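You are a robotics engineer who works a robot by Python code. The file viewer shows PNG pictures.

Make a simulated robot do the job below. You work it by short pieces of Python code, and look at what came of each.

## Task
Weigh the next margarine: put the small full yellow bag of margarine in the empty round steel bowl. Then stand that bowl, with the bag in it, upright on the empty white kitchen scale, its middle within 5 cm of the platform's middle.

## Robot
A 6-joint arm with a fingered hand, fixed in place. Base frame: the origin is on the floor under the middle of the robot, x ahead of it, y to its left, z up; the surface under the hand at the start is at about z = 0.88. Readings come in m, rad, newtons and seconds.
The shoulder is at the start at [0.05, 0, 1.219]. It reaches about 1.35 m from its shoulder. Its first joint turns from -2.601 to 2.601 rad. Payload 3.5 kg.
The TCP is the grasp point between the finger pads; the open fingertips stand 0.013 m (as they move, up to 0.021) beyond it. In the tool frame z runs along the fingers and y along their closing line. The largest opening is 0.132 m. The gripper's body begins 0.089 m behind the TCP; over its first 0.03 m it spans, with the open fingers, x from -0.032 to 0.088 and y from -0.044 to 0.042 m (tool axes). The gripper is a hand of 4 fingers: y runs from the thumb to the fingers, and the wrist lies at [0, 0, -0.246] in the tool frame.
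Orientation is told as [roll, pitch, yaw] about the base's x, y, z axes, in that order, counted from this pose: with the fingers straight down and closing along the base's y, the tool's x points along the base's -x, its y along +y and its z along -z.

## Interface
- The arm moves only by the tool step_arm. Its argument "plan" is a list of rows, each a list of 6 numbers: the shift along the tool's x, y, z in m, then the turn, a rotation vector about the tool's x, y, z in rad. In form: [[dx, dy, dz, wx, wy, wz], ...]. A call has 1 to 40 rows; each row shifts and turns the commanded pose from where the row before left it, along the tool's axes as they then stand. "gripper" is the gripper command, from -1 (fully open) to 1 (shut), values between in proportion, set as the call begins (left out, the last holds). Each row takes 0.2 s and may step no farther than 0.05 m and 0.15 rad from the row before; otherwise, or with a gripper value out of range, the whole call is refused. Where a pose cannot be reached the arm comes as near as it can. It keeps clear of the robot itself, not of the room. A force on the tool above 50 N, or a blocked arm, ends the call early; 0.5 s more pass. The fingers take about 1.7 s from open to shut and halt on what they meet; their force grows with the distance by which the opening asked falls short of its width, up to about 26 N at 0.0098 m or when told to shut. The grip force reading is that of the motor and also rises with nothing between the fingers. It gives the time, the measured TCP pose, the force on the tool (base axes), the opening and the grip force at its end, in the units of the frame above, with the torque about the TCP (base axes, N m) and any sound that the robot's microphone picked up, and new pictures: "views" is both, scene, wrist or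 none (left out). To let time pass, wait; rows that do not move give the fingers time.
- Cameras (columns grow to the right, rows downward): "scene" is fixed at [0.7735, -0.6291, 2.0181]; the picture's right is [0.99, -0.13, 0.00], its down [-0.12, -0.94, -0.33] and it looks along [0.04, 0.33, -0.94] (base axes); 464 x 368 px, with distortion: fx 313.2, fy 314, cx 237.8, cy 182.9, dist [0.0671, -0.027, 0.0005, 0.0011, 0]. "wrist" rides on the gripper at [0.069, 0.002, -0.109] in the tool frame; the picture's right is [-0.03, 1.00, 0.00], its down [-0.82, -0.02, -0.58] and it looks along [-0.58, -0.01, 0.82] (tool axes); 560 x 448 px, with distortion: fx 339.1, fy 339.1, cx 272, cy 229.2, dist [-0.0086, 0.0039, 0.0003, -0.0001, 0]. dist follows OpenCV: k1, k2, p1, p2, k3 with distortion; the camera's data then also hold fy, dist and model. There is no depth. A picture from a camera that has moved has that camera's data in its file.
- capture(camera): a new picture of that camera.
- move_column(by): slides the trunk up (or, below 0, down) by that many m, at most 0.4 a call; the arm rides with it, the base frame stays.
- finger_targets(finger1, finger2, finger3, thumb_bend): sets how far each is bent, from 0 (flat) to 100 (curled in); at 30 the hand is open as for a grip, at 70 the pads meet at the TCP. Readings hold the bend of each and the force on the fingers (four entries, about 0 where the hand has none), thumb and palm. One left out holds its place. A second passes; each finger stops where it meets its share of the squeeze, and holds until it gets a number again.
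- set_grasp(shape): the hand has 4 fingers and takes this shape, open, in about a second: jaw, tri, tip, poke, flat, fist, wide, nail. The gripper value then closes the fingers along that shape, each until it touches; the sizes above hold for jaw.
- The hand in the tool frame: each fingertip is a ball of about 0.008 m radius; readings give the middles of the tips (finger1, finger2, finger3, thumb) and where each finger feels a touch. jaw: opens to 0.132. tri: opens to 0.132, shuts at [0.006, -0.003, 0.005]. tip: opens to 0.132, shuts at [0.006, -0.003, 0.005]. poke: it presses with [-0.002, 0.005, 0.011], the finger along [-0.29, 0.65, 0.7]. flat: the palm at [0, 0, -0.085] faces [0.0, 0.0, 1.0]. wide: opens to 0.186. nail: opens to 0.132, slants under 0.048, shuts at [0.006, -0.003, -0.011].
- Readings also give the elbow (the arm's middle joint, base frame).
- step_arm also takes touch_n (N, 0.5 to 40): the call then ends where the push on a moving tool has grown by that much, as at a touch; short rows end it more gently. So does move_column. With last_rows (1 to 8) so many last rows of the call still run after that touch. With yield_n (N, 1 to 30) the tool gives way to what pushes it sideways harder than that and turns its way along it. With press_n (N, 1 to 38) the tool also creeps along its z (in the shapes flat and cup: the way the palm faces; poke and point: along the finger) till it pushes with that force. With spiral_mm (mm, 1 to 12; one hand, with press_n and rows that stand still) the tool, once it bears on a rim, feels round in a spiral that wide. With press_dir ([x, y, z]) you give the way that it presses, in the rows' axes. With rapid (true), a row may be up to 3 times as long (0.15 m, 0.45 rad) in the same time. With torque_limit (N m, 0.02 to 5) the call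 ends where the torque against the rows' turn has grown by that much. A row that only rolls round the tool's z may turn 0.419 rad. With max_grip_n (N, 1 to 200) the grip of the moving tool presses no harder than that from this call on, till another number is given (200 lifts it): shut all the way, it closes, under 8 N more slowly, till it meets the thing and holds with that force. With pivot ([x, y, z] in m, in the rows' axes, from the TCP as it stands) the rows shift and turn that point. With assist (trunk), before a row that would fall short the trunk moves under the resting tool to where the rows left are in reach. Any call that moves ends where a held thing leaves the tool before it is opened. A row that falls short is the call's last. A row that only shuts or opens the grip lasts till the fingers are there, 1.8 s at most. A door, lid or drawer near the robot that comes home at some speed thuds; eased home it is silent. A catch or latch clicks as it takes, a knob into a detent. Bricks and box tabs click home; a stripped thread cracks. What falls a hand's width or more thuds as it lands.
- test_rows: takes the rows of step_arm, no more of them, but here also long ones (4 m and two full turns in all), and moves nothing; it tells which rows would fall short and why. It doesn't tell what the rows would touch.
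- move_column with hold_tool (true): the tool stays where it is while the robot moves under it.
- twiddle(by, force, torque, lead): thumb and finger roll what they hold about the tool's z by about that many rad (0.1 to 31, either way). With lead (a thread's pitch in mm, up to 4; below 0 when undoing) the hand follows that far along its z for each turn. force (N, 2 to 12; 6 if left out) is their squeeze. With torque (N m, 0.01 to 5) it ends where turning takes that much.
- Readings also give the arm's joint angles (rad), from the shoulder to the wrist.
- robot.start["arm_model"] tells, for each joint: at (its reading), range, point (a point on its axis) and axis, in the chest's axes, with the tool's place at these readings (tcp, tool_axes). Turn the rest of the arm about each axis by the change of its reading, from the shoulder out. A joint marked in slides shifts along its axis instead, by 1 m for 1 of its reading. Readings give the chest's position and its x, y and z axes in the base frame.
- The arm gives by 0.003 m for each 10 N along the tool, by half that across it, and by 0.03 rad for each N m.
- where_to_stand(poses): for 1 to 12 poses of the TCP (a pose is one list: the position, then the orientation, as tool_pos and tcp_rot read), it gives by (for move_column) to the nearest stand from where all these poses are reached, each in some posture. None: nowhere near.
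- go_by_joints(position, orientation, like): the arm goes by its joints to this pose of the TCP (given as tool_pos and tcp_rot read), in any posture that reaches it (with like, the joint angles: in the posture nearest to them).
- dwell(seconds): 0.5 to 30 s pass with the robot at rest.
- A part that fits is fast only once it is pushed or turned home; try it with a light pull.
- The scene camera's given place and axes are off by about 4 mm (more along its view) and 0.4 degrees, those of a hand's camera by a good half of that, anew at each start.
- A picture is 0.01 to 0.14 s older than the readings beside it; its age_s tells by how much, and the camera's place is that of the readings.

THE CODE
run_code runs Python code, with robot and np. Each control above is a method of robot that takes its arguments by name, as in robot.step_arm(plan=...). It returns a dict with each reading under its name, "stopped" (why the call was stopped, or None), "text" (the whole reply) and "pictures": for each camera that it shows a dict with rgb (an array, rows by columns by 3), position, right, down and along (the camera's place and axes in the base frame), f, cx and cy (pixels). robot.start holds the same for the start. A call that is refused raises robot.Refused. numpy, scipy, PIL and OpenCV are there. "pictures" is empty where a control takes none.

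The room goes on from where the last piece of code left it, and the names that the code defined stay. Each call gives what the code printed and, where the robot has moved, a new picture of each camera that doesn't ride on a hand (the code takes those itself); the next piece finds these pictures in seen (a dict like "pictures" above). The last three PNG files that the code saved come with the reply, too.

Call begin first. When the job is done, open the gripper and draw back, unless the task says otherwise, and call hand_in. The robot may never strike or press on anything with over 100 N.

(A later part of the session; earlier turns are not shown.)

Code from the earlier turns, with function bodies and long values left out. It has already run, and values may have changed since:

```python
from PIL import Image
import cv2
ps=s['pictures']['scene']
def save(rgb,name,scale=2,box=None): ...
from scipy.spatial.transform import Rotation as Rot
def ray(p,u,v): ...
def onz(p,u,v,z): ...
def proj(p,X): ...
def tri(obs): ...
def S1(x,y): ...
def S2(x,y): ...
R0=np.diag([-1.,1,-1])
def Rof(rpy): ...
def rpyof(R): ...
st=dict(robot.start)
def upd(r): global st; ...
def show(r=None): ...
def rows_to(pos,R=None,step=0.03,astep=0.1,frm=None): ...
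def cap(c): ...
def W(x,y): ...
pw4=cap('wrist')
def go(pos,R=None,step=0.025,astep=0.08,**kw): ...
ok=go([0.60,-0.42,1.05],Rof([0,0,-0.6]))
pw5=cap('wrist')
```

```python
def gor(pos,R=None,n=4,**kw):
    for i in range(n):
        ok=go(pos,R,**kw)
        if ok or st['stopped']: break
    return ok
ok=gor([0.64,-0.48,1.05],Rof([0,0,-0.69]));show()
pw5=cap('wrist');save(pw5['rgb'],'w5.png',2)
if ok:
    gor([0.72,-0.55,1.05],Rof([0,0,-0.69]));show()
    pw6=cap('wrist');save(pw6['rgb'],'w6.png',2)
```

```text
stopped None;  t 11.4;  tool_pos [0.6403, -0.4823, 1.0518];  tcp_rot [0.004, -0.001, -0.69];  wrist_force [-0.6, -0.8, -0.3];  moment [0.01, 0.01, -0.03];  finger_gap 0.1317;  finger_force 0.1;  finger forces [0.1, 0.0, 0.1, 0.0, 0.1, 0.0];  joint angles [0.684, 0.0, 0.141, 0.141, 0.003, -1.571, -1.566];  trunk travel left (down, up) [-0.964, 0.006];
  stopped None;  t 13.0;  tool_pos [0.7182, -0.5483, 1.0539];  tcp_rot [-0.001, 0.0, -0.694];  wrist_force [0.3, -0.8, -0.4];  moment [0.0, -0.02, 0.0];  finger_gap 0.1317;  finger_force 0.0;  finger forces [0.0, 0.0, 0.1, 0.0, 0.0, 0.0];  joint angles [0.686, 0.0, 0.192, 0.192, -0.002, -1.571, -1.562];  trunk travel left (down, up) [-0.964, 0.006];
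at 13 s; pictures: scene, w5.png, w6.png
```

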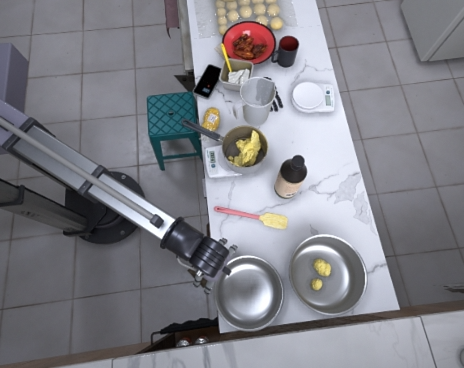

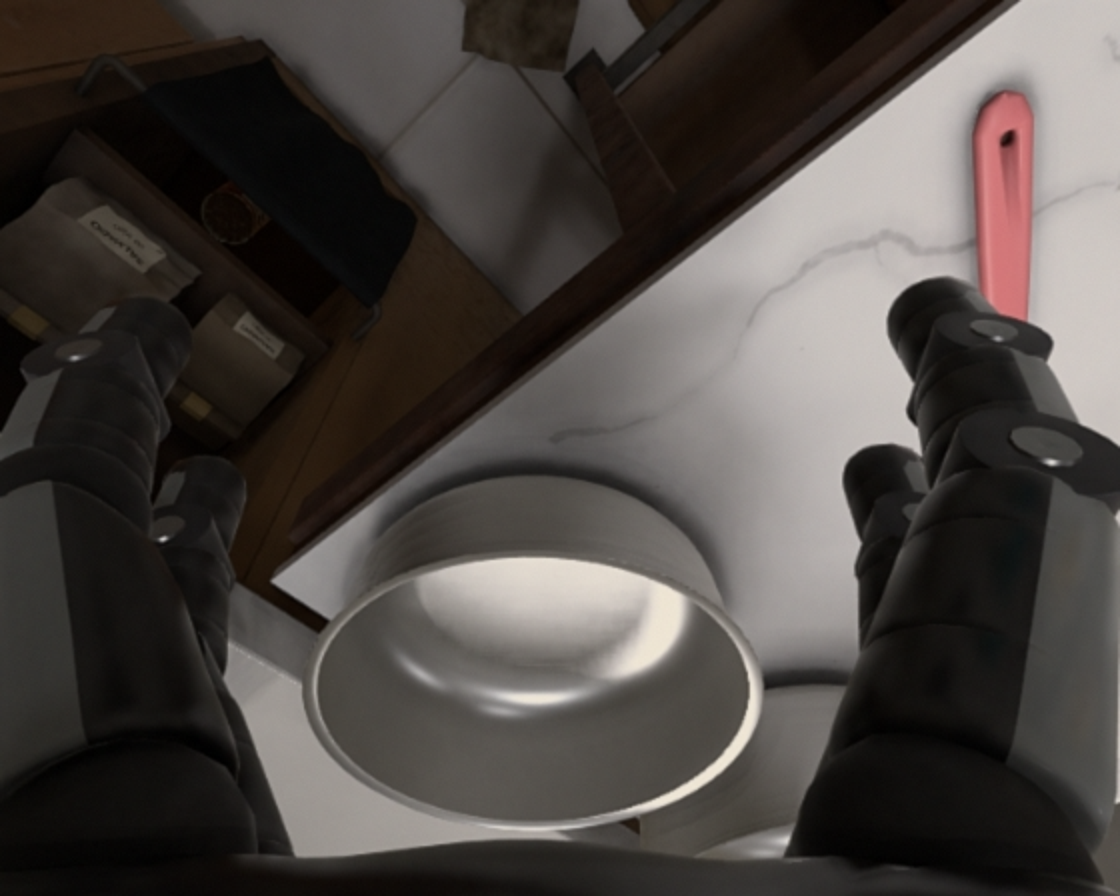

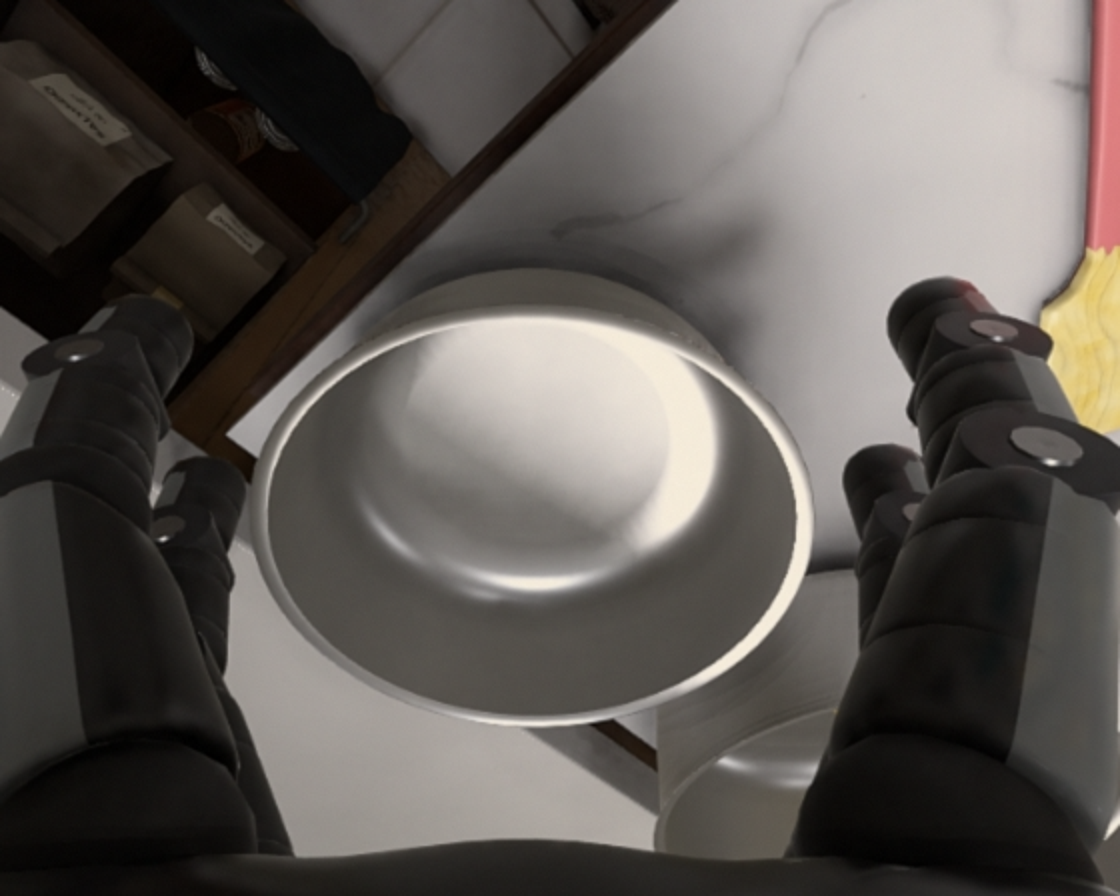

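```python
from scipy.optimize import least_squares
def fitcircle(obs,x0):
    def res(x):
        out=[]
        for p,pts in obs:
            for uv in pts:
                X=onz(p,*uv,x[2]); out.append(np.hypot(X[0]-x[0],X[1]-x[1])-x[3])
        return np.array(out)
    s=least_squares(res,x0);return s.x,np.abs(s.fun).max()
o5=[W(*a) for a in [(304,690),(330,622),(400,574),(520,550),(640,566),(720,606),(763,690),(730,762),(640,815),(530,831),(420,807),(340,757)]]
o6=[W(*a) for a in [(251,505),(280,415),(370,341),(520,305),(650,326),(760,400),(815,515),(780,620),(680,698),(540,726),(400,699),(295,618)]]
os_=[S2(*a) for a in [(125,615),(467,615),(290,427),(305,805)]]
print(fitcircle([(pw5,o5),(pw6,o6)],[0.8,-0.63,0.95,0.11]))
print(fitcircle([(pw5,o5),(pw6,o6),(ps,os_)],[0.8,-0.63,0.95,0.11]))
gor([0.80,-0.62,1.05],Rof([0,0,-0.69]));show()
pw7=cap('wrist');save(pw7['rgb'],'w7.png',2)
```

```text
(array([ 0.8143, -0.6383,  0.9575,  0.1144]), np.float64(0.0036928347343194584))
(array([ 0.807 , -0.6305,  0.9658,  0.1096]), np.float64(0.006353903135978639))
!! out of reach, approached as far as the arm can: row 2 (row 2: the arm can't take that pose from this posture; short by 0.022 m and 0.0 rad)
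miss 0.0877
!! out of reach, approached as far as the arm can: row 4 (row 4: the arm can't take that pose from this posture; short by 0.022 m and 0.0 rad)
miss 0.0221
  stopped None;  t 15.6;  tool_pos [0.802, -0.6208, 1.0519];  tcp_rot [-0.001, 0.001, -0.686];  wrist_force [0.1, 0.1, 0.3];  moment [0.04, -0.02, 0.01];  finger_gap 0.1317;  finger_force 0.0;  finger forces [0.1, 0.1, 0.0, 0.0, 0.1, 0.0];  joint angles [0.689, 0.0, 0.248, 0.248, -0.002, -1.571, -1.573];  trunk travel left (down, up) [-0.964, 0.006];
at 16 s; pictures: scene, w7.png
```

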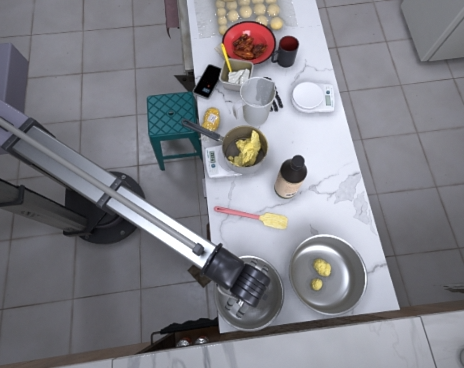

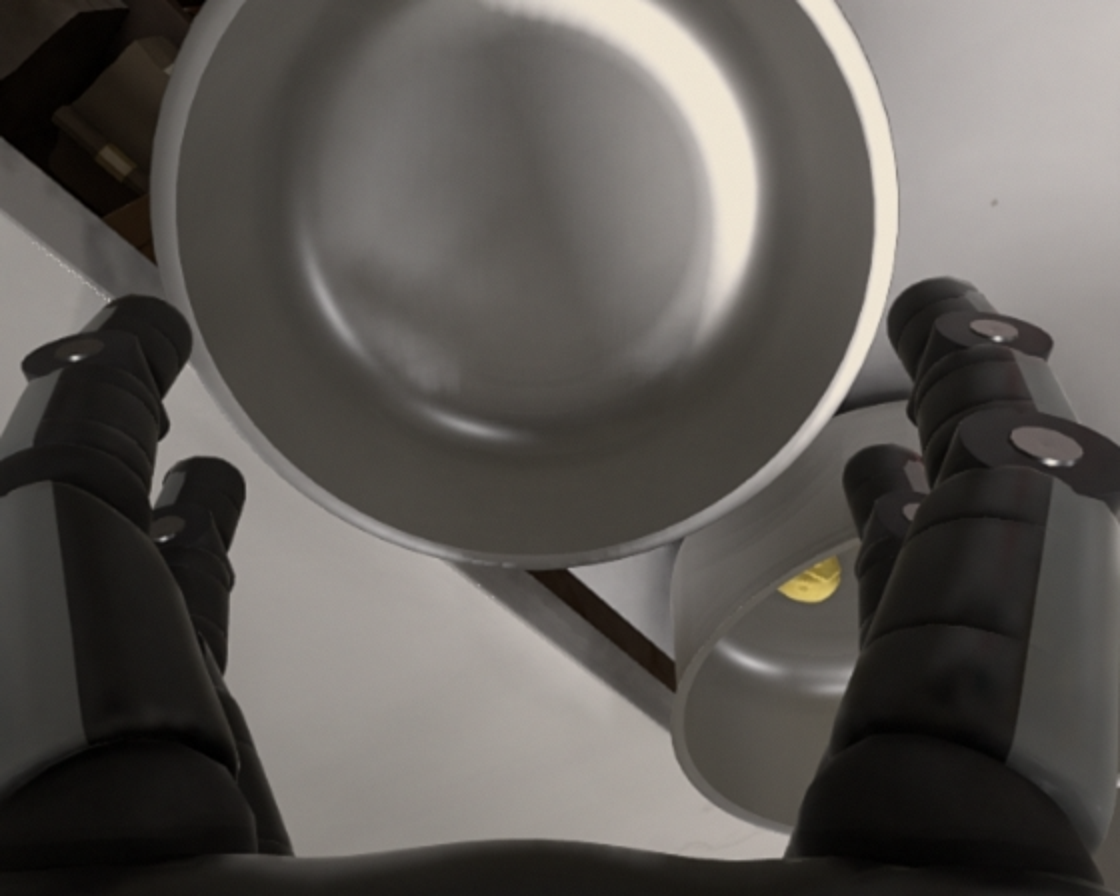

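```python
o7=[W(*a) for a in [(151,200),(165,95),(205,0),(190,365),(280,480),(400,546),(530,570),(660,548),(780,476),(860,380),(898,200),(880,75),(838,0)]]
bw,e=fitcircle([(pw5,o5),(pw6,o6),(pw7,o7)],[0.8,-0.63,0.95,0.11]);print(bw,e)
def circ(c,r,z,n=90):
    t=np.linspace(0,2*np.pi,n);return np.c_[c[0]+r*np.cos(t),c[1]+r*np.sin(t),np.full(n,z)]
def over(p,curves,name,scale=2,box=None):
    im=cv2.resize(np.ascontiguousarray(p['rgb']).astype(np.uint8),None,fx=scale,fy=scale,interpolation=cv2.INTER_CUBIC)
    cols=[(255,0,0),(0,255,0),(0,100,255),(255,0,255),(0,255,255)]
    for i,c in enumerate(curves):
        uv=(proj(p,c)+0.5)*scale-0.5
        for q in uv:
            if np.all(np.abs(q)<1e4): cv2.circle(im,(int(round(q[0])),int(round(q[1]))),1,cols[i%5],-1)
    im=Image.fromarray(im)
    if box: im=im.crop([int(b*scale) for b in box])
    im.save(name)
cur=[circ(bw,bw[3],bw[2]),circ(bw,0.09,0.89),circ(bw,0.08,0.878)]
over(pw5,cur,'a.png');over(pw6,cur,'b.png');over(ps,cur,'c.png',5,(190,170,410,350))
for z in [1.03,1.0,0.95,0.9]:
    print(z,robot.test_rows(plan=rows_to([0.80,-0.62,z]))['text'][:300])
```

```text
[ 0.8093 -0.6336  0.9628  0.1115] 0.004159095294969814
1.03 would fall short: row 1 (row 1: the arm can't take that pose from this posture; short by 0.024 m and 0.0 rad; no clear posture reaches the last pose from here; with assist the robot looks for a place from which the rows are in reach)
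fingertips at the last pose, as now bent (base frame): [[0.833, -0
1.0 would fall short: row 1, 2 (row 1: the arm can't take that pose from this posture; short by 0.028 m and 0.0 rad; no clear posture reaches the last pose from here; with assist the robot looks for a place from which the rows are in reach)
fingertips at the last pose, as now bent (base frame): [[0.833,
0.95 would fall short: row 1, 2, 3, 4 (row 1: the arm can't take that pose from this posture; short by 0.027 m and 0.0 rad; no clear posture reaches the last pose from here; with assist the robot looks for a place from which the rows are in reach)
fingertips at the last pose, as now bent (base frame): [[
0.9 would fall short: row 1, 2, 3, 4, 5, 6 (row 1: the arm can't take that pose from this posture; short by 0.027 m and 0.0 rad; no clear posture reaches the last pose from here; with assist the robot looks for a place from which the rows are in reach)
fingertips at the last pose, as now bent (base fram
at 16 s; pictures: scene, a.png, b.png, c.png
```

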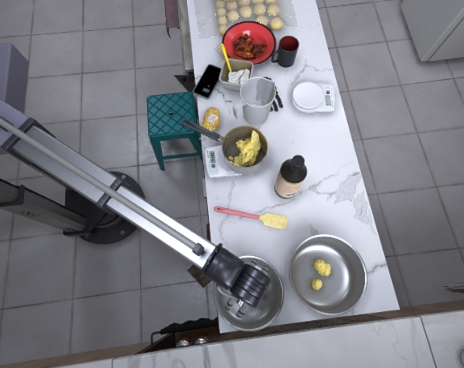

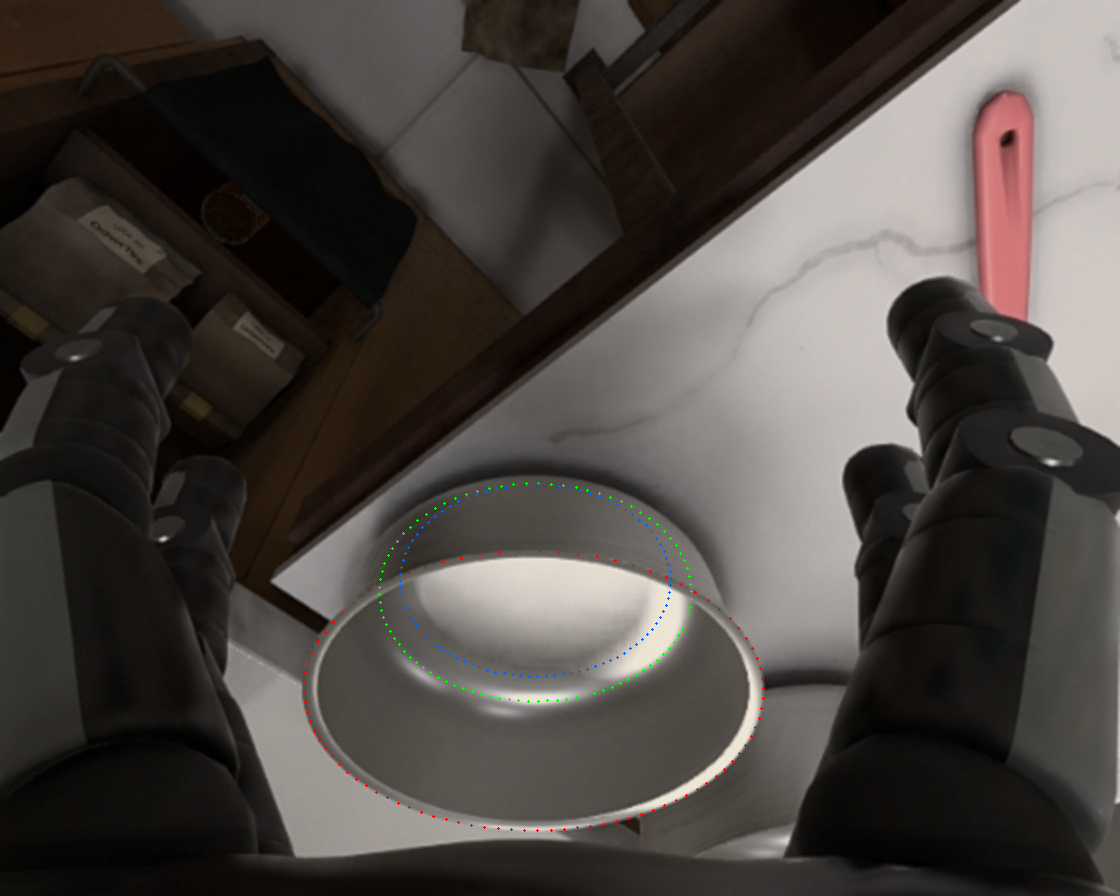

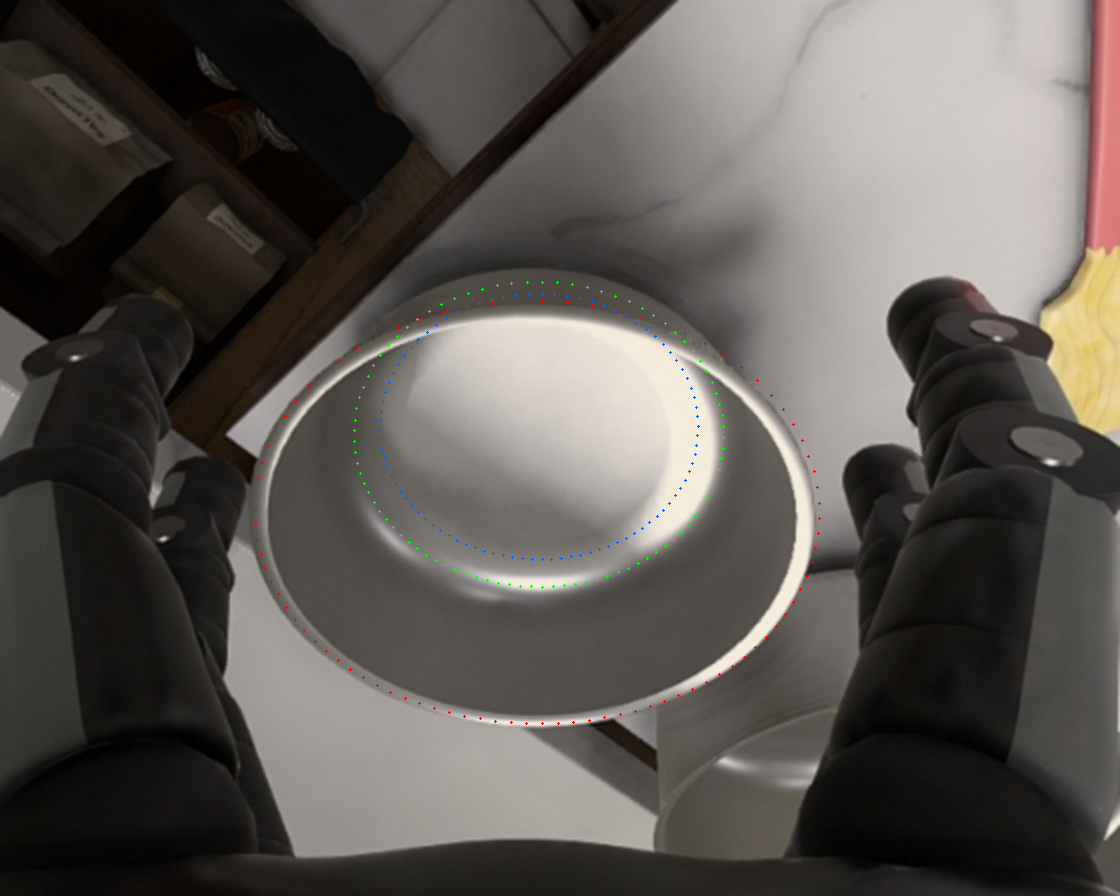

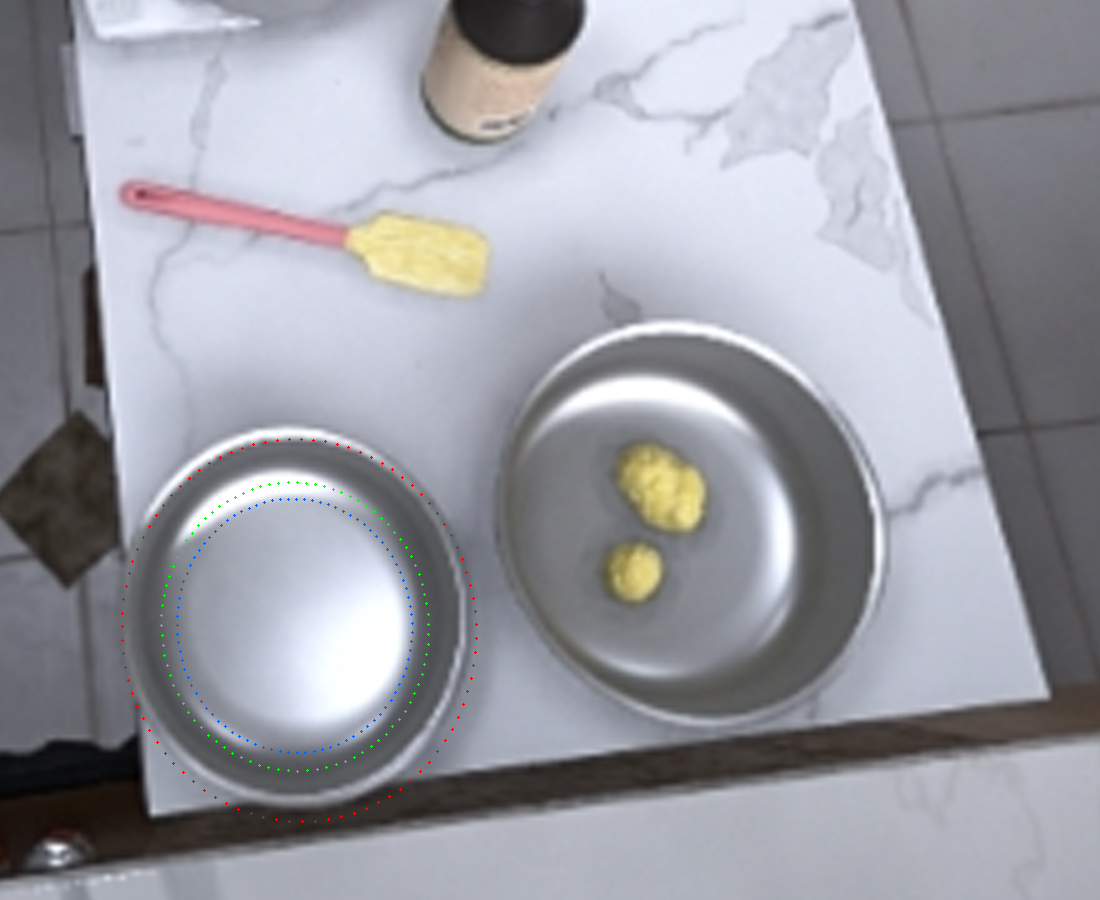

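```python
Z=[[0.]*6]
r=upd(robot.step_arm(plan=Z*9,gripper=0.93));print(r['text'])
pwc=cap('wrist');save(pwc['rgb'],'a.png',2)
r=upd(robot.step_arm(plan=Z*9,gripper=0.0));print(r['text'])
pwh=cap('wrist');save(pwh['rgb'],'b.png',2)
r=upd(robot.step_arm(plan=Z*6,gripper=-1))
```

```text
t: 19.8
tool_pos: [0.802, -0.6209, 1.0519]
tcp_rot: [-0.001, 0.001, -0.686]
wrist_force: [0.7, 0.1, 1.0]
mean force: [-0.02, -0.13, -0.13]
moment: [-0.01, 0.03, 0.0]
finger_gap: 0.0041
finger_force: 0.1
shape: jaw
bend: [69.0, 69.0, 69.0, 69.0]
finger forces: [0.0, 0.0, 0.1, 0.0, 0.0, 0.1]
fingertips: [[0.0178, 0.0103, 0.0056], [-0.0181, 0.0094, 0.0054], [-0.0175, -0.0107, 0.0047], [0.018, -0.0099, 0.0063]]
joint angles: [0.689, 0.0, 0.248, 0.248, -0.002, -1.571, -1.573]
elbow: [0.7262, -0.555, 1.2983]
joints allow a turn about the tool's z of: [0.0, 0.0]
trunk travel left (down, up): [-0.964, 0.006]
chest position: [-0.0002, -0.0002, 1.2978]
chest axes: [[1.0, 0.0, 0.0], [0.0, 1.0, 0.0], [0.0, 0.0, 1.0]]
t: 22.7
tool_pos: [0.802, -0.6209, 1.0519]
tcp_rot: [-0.001, 0.001, -0.686]
wrist_force: [0.6, 0.4, 0.4]
mean force: [-0.08, 0.15, -0.13]
moment: [0.01, -0.01, -0.01]
finger_gap: 0.0657
finger_force: 0.1
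shape: jaw
bend: [50.0, 50.0, 50.0, 50.0]
finger forces: [0.0, 0.0, 0.0, 0.0, 0.1, 0.0]
fingertips: [[0.0182, 0.0403, 0.0053], [-0.0183, 0.0413, 0.0045], [-0.0175, -0.0406, 0.0048], [0.017, -0.0408, 0.0062]]
joint angles: [0.689, 0.0, 0.248, 0.248, -0.002, -1.571, -1.573]
elbow: [0.7262, -0.555, 1.2983]
joints allow a turn about the tool's z of: [0.0, 0.0]
trunk travel left (down, up): [-0.964, 0.006]
chest position: [-0.0002, -0.0002, 1.2978]
chest axes: [[1.0, 0.0, 0.0], [0.0, 1.0, 0.0], [0.0, 0.0, 1.0]]
at 25 s; pictures: scene, a.png, b.png
```

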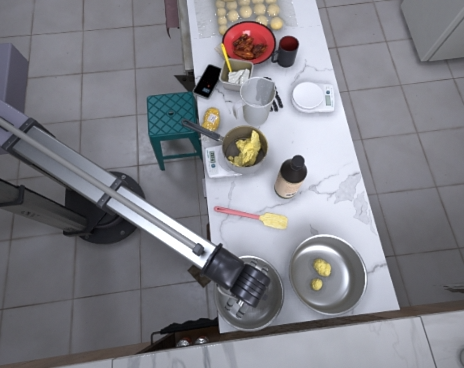

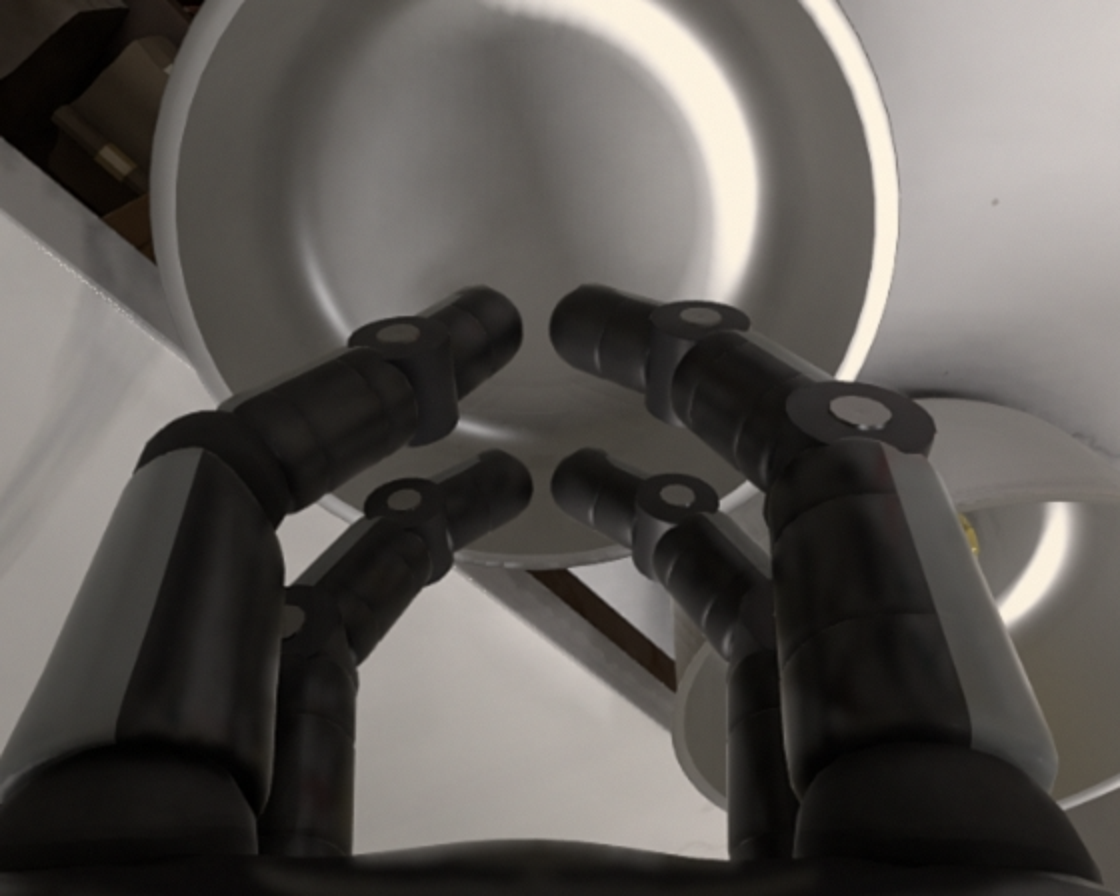

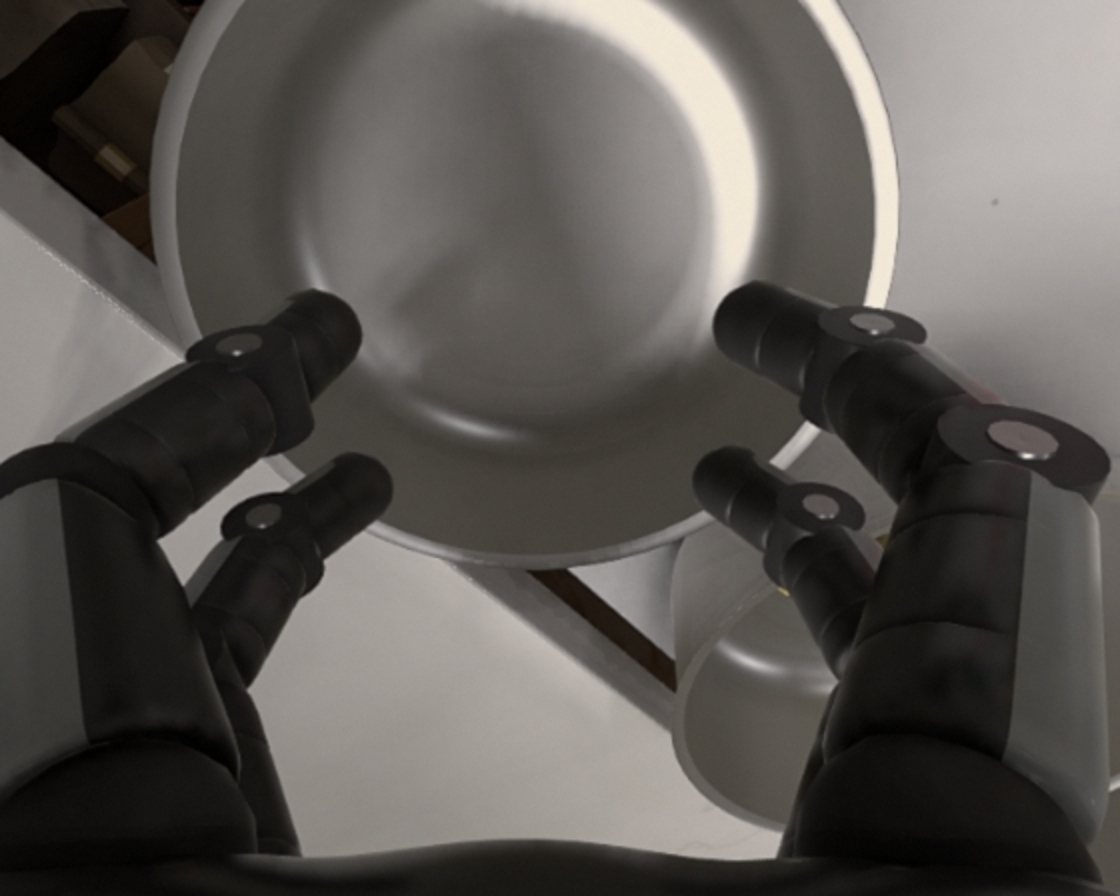

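```python
Rt=Rof(st['tcp_rot']);Pt=np.array(st['tool_pos'])
def intool(p,u,v,x):
    o,d=ray(p,u,v);o=Rt.T@(o-Pt);d=Rt.T@d
    return o+d*(x-o[0])/d[0]
for n,uv,x in [('L dip',(398,333),0.028),('R dip',(700,316),0.028),('R pip',(860,410),0.029),('L dip far',(404,498),-0.008),('R dip far',(676,495),-0.008),('L pip far',(288,620),-0.007),('Ltip',(487,325),0.018),('Rtip',(587,325),0.018)]:
    print(n,intool(pwc,*W(*uv),x))
for n,uv,x in [('L dip',(238,345),0.028),('R dip',(872,323),0.028),('R pip',(1022,438),0.029)]:
    print(n,intool(pwh,*W(*uv),x))
ob=[(ps,[S2(*a) for a in [(497,510),(530,395),(665,320),(800,375),(887,530),(830,670),(710,728),(570,660)]]),
    (pw7,[W(*a) for a in [(670,728),(685,665),(730,610),(800,560),(700,788),(780,831)]]),
    (pwc,[W(*a) for a in [(670,728),(685,665),(980,498),(1060,488),(1110,494),(1070,808),(1115,790)]]),
    (pw6,[W(*a) for a in [(654,840),(670,795),(720,752),(780,718),(830,704)]])]
bb,e=fitcircle(ob,[1.06,-0.6,0.98,0.125]);print(bb,e)
```

```text
L dip [ 0.028  -0.0209 -0.0134]
R dip [ 0.028   0.0261 -0.0098]
R pip [ 0.029   0.0393 -0.0404]
L dip far [-0.008  -0.026  -0.0089]
R dip far [-0.008   0.0254 -0.0096]
L pip far [-0.007  -0.0385 -0.0395]
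Ltip [ 0.018  -0.0097  0.0111]
Rtip [0.018  0.0094 0.01  ]
L dip [ 0.028  -0.0447 -0.0163]
R dip [ 0.028   0.0514 -0.0138]
R pip [ 0.029   0.0548 -0.047 ]
[ 1.0593 -0.6056  0.9842  0.1215] 0.00799864711719167
at 25 s; pictures: none, as the robot has not moved
```

```python
def Rx(a): return Rot.from_euler('x',a).as_matrix()
def Ry(a): return Rot.from_euler('y',a).as_matrix()
def Rz(a): return Rot.from_euler('z',a).as_matrix()
L=0.2464
def fk(q,wz):
    a,r,j5,j6,j7=q
    R=Rz(a)@Rx(j5)@Ry(-(j6+np.pi/2))@Rz(-(j7+np.pi/2))@R0
    w=np.array([0.05+r*np.cos(a),r*np.sin(a),wz])
    return w+L*R[:,2],R
def ik(p,R,j7ref=0):
    w=np.array(p)-L*R[:,2];a=np.arctan2(w[1],w[0]-0.05);r=np.hypot(w[1],w[0]-0.05)
    z=Rz(-a)@R[:,2]
    j6=-np.arccos(np.clip(z[0],-1,1));j5=np.arctan2(z[1],-z[2])
    M=(Rz(a)@Rx(j5)@Ry(-(j6+np.pi/2))).T@R@R0.T
    j7=-np.arctan2(M[1,0],M[0,0])-np.pi/2
    j7=(j7+np.pi)%(2*np.pi)-np.pi
    return np.array([a,r,j5,j6,j7]),w[2]
def qnow():
    j=st['joint angles'];return np.array([-j[0],0.48+j[2]+j[3],j[4],j[5],j[6]])
def wznow(): return 1.3042-st['trunk travel left (down, up)'][1]
print(fk(qnow(),wznow())[0],rpyof(fk(qnow(),wznow())[1]),st['tool_pos'],st['tcp_rot'],ik(st['tool_pos'],Rof(st['tcp_rot'])))
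def rows_from(poses):
    return [list(map(float,np.r_[Ra.T@(pb-pa),Rot.from_matrix(Ra.T@Rb).as_rotvec()])) for (pa,Ra),(pb,Rb) in zip(poses[:-1],poses[1:])]
def run(rows,**kw):
    for i in range(0,len(rows),40):
        r=upd(robot.step_arm(plan=rows[i:i+40],**kw))
        for l in r['text'].split('\n'):
            if any(k in l for k in ['reach','sound','heard','short','touch']): print('!!',l)
        if r['stopped']: print('STOPPED',r['stopped']);return False
        if 'out of reach' in r['text']: return False
    return True
def goq(q,step=0.03,astep=0.12,**kw):
    q=np.array(q,float);q0=qnow();wz=wznow()
    for n in range(1,200):
        rows=rows_from([fk(q0+(q-q0)*i/n,wz) for i in range(n+1)])
        a=np.array(rows)
        if np.linalg.norm(a[:,:3],axis=1).max()<=step and np.linalg.norm(a[:,3:],axis=1).max()<=astep: break
    return run(rows,**kw)
ok=goq([-0.69,0.75,0,-1.571,1.571]);show()
if ok: ok=goq([-0.6,0.62,0,-0.3,1.571]);show()
pv1=cap('wrist');save(pv1['rgb'],'a.png',2)
if ok: ok=goq([-0.3,0.62,0,-0.3,1.571]);show()
pv2=cap('wrist');save(pv2['rgb'],'b.png',2)
```

```text
[ 0.803  -0.6209  1.0518] [-0.002   0.0002 -0.6868] [0.802, -0.6209, 1.0519] [-0.001, 0.001, -0.686] (array([-0.6899,  0.9754, -0.001 , -1.5718, -1.5747]), np.float64(1.2982997536000822))
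!! out of reach, approached as far as the arm can: row 8 (row 8: the arm can't take that pose from this posture; short by 0.009 m and 0.122 rad)
  stopped None;  t 26.8;  tool_pos [0.7581, -0.5819, 1.0524];  tcp_rot [-0.002, -0.005, -1.505];  wrist_force [-0.2, -0.1, -0.4];  moment [0.0, 0.0, -0.03];  finger_gap 0.1308;  finger_force 0.0;  finger forces [0.0, 0.1, 0.1, 0.0, 0.1, 0.0];  joint angles [0.688, 0.0, 0.218, 0.218, -0.003, -1.569, -0.756];  trunk travel left (down, up) [-0.964, 0.006];
at 27 s; pictures: scene, a.png, b.png
```

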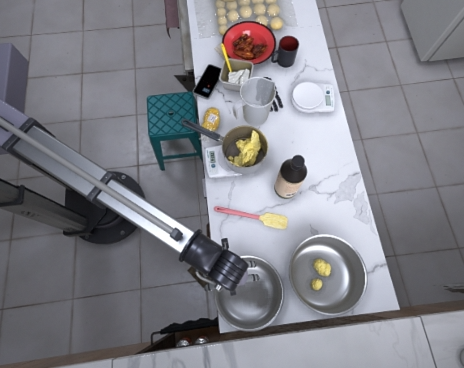

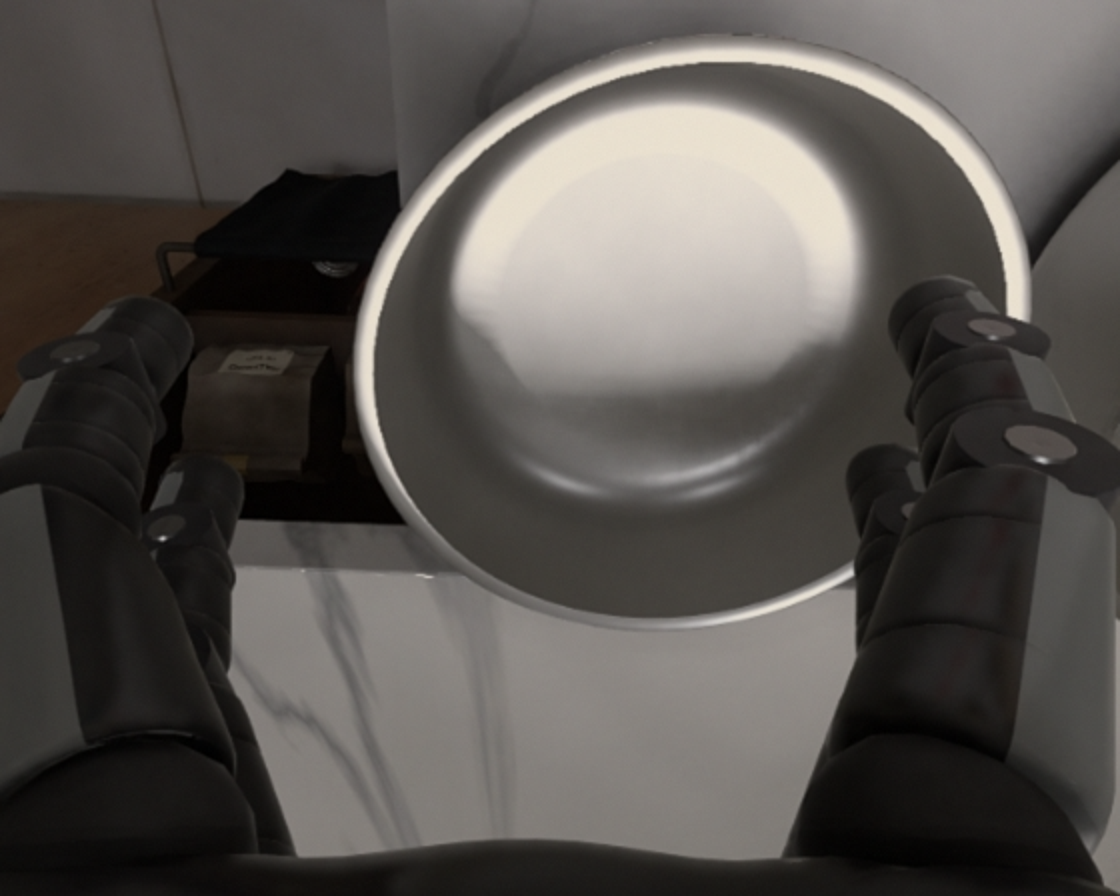

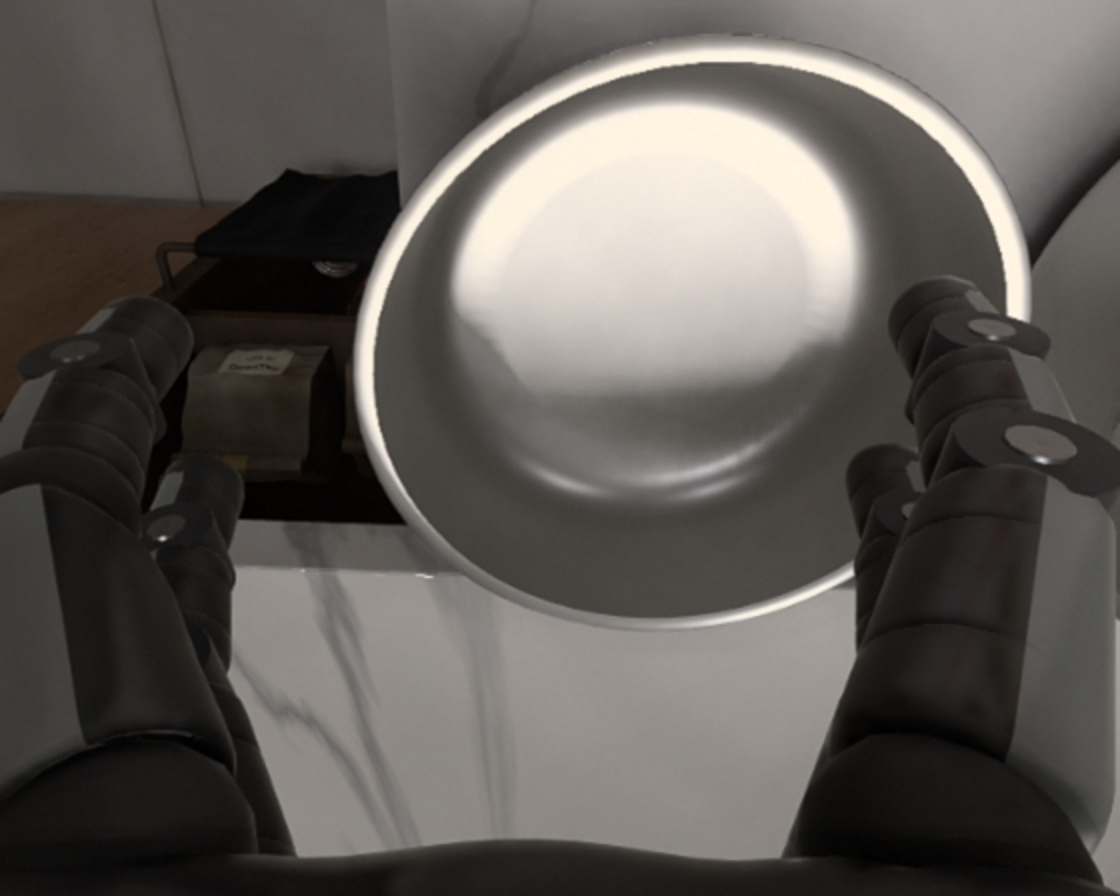

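```python
print(st['text'])
for dz in [-0.02,-0.006,-0.004,-0.003,-0.002,-0.001,-0.0005,0,0.0005,0.001,0.002,0.003,0.004,0.006,0.02]:
    print(dz,robot.test_rows(plan=[[0,0,dz,0,0,0]])['text'].split('\n')[0][:230])
```

```text
t: 26.8
tool_pos: [0.7581, -0.5819, 1.0524]
tcp_rot: [-0.002, -0.005, -1.505]
wrist_force: [-0.2, -0.1, -0.4]
moment: [0.0, 0.0, -0.03]
finger_gap: 0.1308
finger_force: 0.0
shape: jaw
bend: [30.0, 30.0, 30.0, 31.0]
finger forces: [0.0, 0.1, 0.1, 0.0, 0.1, 0.0]
fingertips: [[0.0173, 0.0742, 0.0063], [-0.0182, 0.0736, 0.0054], [-0.0174, -0.0734, 0.0057], [0.0188, -0.0738, 0.0044]]
joint angles: [0.688, 0.0, 0.218, 0.218, -0.003, -1.569, -0.756]
elbow: [0.681, -0.5183, 1.2977]
out of reach, approached as far as the arm can: row 8 (row 8: the arm can't take that pose from this posture; short by 0.009 m and 0.122 rad)
joints allow a turn about the tool's z of: [3.665, -2.094]
trunk travel left (down, up): [-0.964, 0.006]
chest position: [-0.0001, -0.0002, 1.2978]
chest axes: [[1.0, 0.0, -0.0001], [0.0, 1.0, 0.0], [0.0001, 0.0, 1.0]]
-0.02 would fall short: row 1 (row 1: the arm can't take that pose from this posture; short by 0.02 m and 0.0 rad; no clear posture reaches the last pose from here; with assist the robot looks for a place from which the rows are in reac
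-0.006 would fall short: row 1 (row 1: the arm can't take that pose from this posture; short by 0.006 m and 0.0 rad; no clear posture reaches the last pose from here; with assist the robot looks for a place from which the rows are in rea
-0.004 would fall short: row 1 (row 1: the arm can't take that pose from this posture; short by 0.004 m and 0.0 rad; no clear posture reaches the last pose from here; with assist the robot looks for a place from which the rows are in rea
-0.003 would fall short: row 1 (row 1: the arm can't take that pose from this posture; short by 0.003 m and 0.0 rad; no clear posture reaches the last pose from here; with assist the robot looks for a place from which the rows are in rea
-0.002 every row is in reach
-0.001 every row is in reach
-0.0005 every row is in reach
0 every row is in reach
0.0005 every row is in reach
0.001 every row is in reach
0.002 every row is in reach
0.003 every row is in reach
0.004 would fall short: row 1 (row 1: the arm can't take that pose from this posture; short by 0.004 m and 0.0 rad; no clear posture reaches the last pose from here; with assist the robot looks for a place from which the rows are in rea
0.006 would fall short: row 1 (row 1: the arm can't take that pose from this posture; short by 0.006 m and 0.0 rad; no clear posture reaches the last pose from here; with assist the robot looks for a place from which the rows are in rea
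0.02 would fall short: row 1 (row 1: the arm can't take that pose from this posture; short by 0.02 m and 0.0 rad; no clear posture reaches the last pose from here; with assist the robot looks for a place from which the rows are in reac
at 27 s; pictures: scene
```

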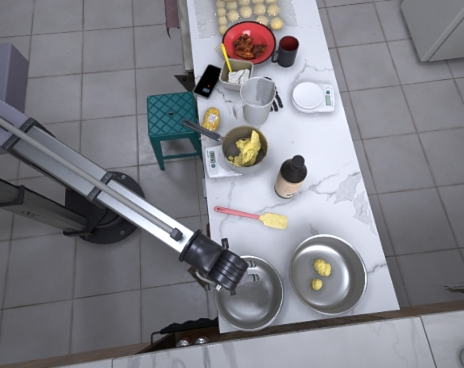

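```python
def rowsq(q,step=0.03,astep=0.12):
    q=np.array(q,float);q0=qnow();wz=wznow()
    for n in range(1,200):
        rows=rows_from([fk(q0+(q-q0)*i/n,wz) for i in range(n+1)])
        a=np.array(rows)
        if np.linalg.norm(a[:,:3],axis=1).max()<=step and np.linalg.norm(a[:,3:],axis=1).max()<=astep: break
    return rows
def goq(q,step=0.03,astep=0.12,tries=4,**kw):
    for t in range(tries):
        ok=run(rowsq(q,step,astep),**kw)
        if ok or st['stopped']: break
    return ok
print(robot.test_rows(plan=rowsq([-0.69,0.75,0,-1.571,1.571]))['text'])
ok=goq([-0.69,0.75,0,-1.571,1.571]);show()
print(robot.test_rows(plan=rowsq([-0.6,0.62,0,-0.3,1.571]))['text'])
if ok: ok=goq([-0.6,0.62,0,-0.3,1.571]);show()
pv1=cap('wrist');save(pv1['rgb'],'a.png',2)
if ok: ok=goq([-0.3,0.62,0,-0.3,1.571]);show()
pv2=cap('wrist');save(pv2['rgb'],'b.png',2)
```

```text
every row is in reach
fingertips at the last pose, as now bent (base frame): [[0.595, -0.547, 1.046], [0.567, -0.524, 1.047], [0.661, -0.41, 1.047], [0.688, -0.432, 1.047]]
  stopped None;  t 31.2;  tool_pos [0.6267, -0.4772, 1.053];  tcp_rot [0.0, 0.002, 2.453];  wrist_force [-0.4, 0.4, 0.3];  moment [0.01, -0.02, -0.02];  finger_gap 0.1308;  finger_force 0.1;  finger forces [0.1, 0.0, 0.0, 0.0, 0.0, 0.1];  joint angles [0.691, 0.0, 0.134, 0.134, 0.0, -1.569, 1.569];  trunk travel left (down, up) [-0.964, 0.006];
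every row is in reach
fingertips at the last pose, as now bent (base frame): [[0.724, -0.552, 1.241], [0.715, -0.545, 1.207], [0.798, -0.423, 1.207], [0.807, -0.429, 1.242]]
  stopped None;  t 33.9;  tool_pos [0.7567, -0.4839, 1.2266];  tcp_rot [0.002, 1.265, 2.543];  wrist_force [0.4, -0.5, 0.1];  moment [0.01, 0.05, -0.04];  finger_gap 0.1308;  finger_force 0.0;  finger forces [0.0, 0.1, 0.0, 0.0, 0.0, 0.1];  joint angles [0.599, 0.0, 0.072, 0.072, -0.003, -0.305, 1.574];  trunk travel left (down, up) [-0.964, 0.006];
  stopped None;  t 36.3;  tool_pos [0.8652, -0.2515, 1.2271];  tcp_rot [0.008, 1.278, 2.847];  wrist_force [0.2, -0.4, 0.2];  moment [0.03, -0.01, 0.01];  finger_gap 0.1308;  finger_force 0.1;  finger forces [0.0, 0.1, 0.1, 0.1, 0.1, 0.0];  joint angles [0.3, 0.0, 0.068, 0.068, -0.003, -0.293, 1.573];  trunk travel left (down, up) [-0.964, 0.006];
at 36 s; pictures: scene, a.png, b.png
```

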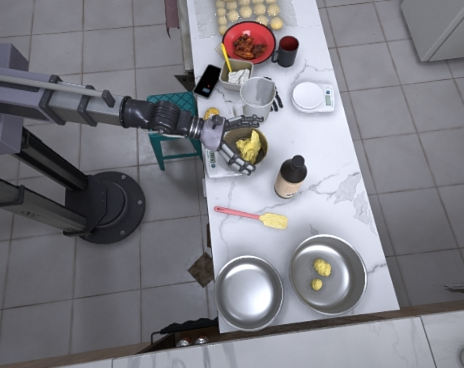

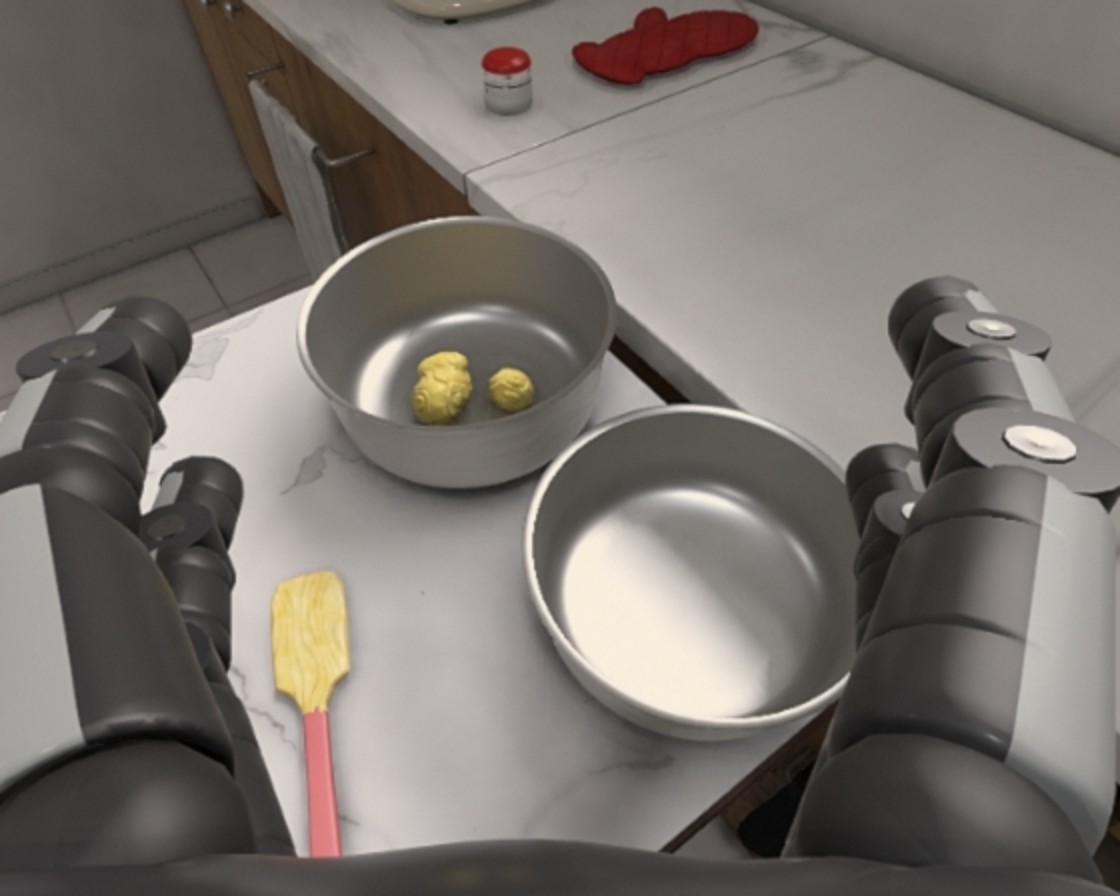

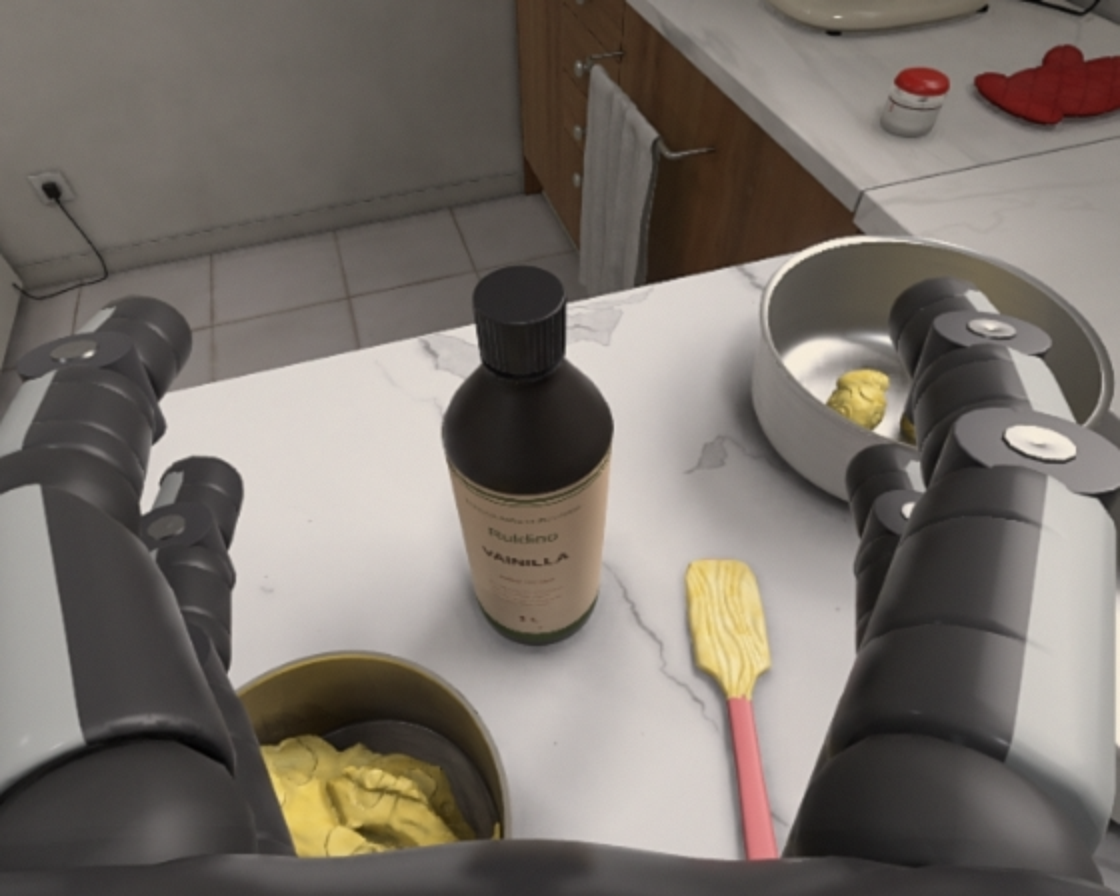

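```python
print('bottle top',tri([(ps,*S1(640,800)),(pv2,*W(519,293))]))
ok=goq([-0.05,0.62,0,-0.3,1.571]);show()
pv3=cap('wrist');save(pv3['rgb'],'a.png',2)
if ok: ok=goq([0.0,0.80,0,-0.3,1.571]);show()
pv4=cap('wrist');save(pv4['rgb'],'b.png',2)
if ok: ok=goq([0.08,0.95,0,-0.45,1.571]);show()
pv5=cap('wrist');save(pv5['rgb'],'c.png',2)
```

```text
bottle top (array([ 0.9992, -0.2795,  1.1503]), [array([-0.4,  0.8]), array([-2.7, -1.6])])
  stopped None;  t 38.3;  tool_pos [0.9043, -0.044, 1.2264];  tcp_rot [0.006, 1.27, 3.092];  wrist_force [0.1, 0.6, 0.1];  moment [0.01, 0.03, -0.02];  finger_gap 0.1308;  finger_force 0.1;  finger forces [0.0, 0.1, 0.0, 0.1, 0.1, 0.1];  joint angles [0.051, 0.0, 0.07, 0.07, -0.014, -0.3, 1.583];  trunk travel left (down, up) [-0.964, 0.006];
  stopped None;  t 40.2;  tool_pos [1.0847, 0.0039, 1.2251];  tcp_rot [-0.018, 1.265, 3.13];  wrist_force [0.1, 0.0, -0.8];  moment [0.01, 0.01, -0.01];  finger_gap 0.1308;  finger_force 0.2;  finger forces [0.0, 0.0, 0.0, 0.0, 0.0, 0.0];  joint angles [-0.003, 0.0, 0.161, 0.161, 0.009, -0.305, 1.567];  trunk travel left (down, up) [-0.964, 0.006];
  stopped None;  t 41.8;  tool_pos [1.218, 0.0926, 1.1925];  tcp_rot [-0.001, 1.122, -3.061];  wrist_force [0.0, -0.3, 0.1];  moment [0.0, 0.01, 0.03];  finger_gap 0.1308;  finger_force 0.1;  finger forces [0.0, 0.0, 0.1, 0.0, 0.0, 0.0];  joint angles [-0.08, 0.0, 0.234, 0.236, 0.0, -0.447, 1.571];  trunk travel left (down, up) [-0.964, 0.006];
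at 42 s; pictures: scene, a.png, b.png, c.png
```

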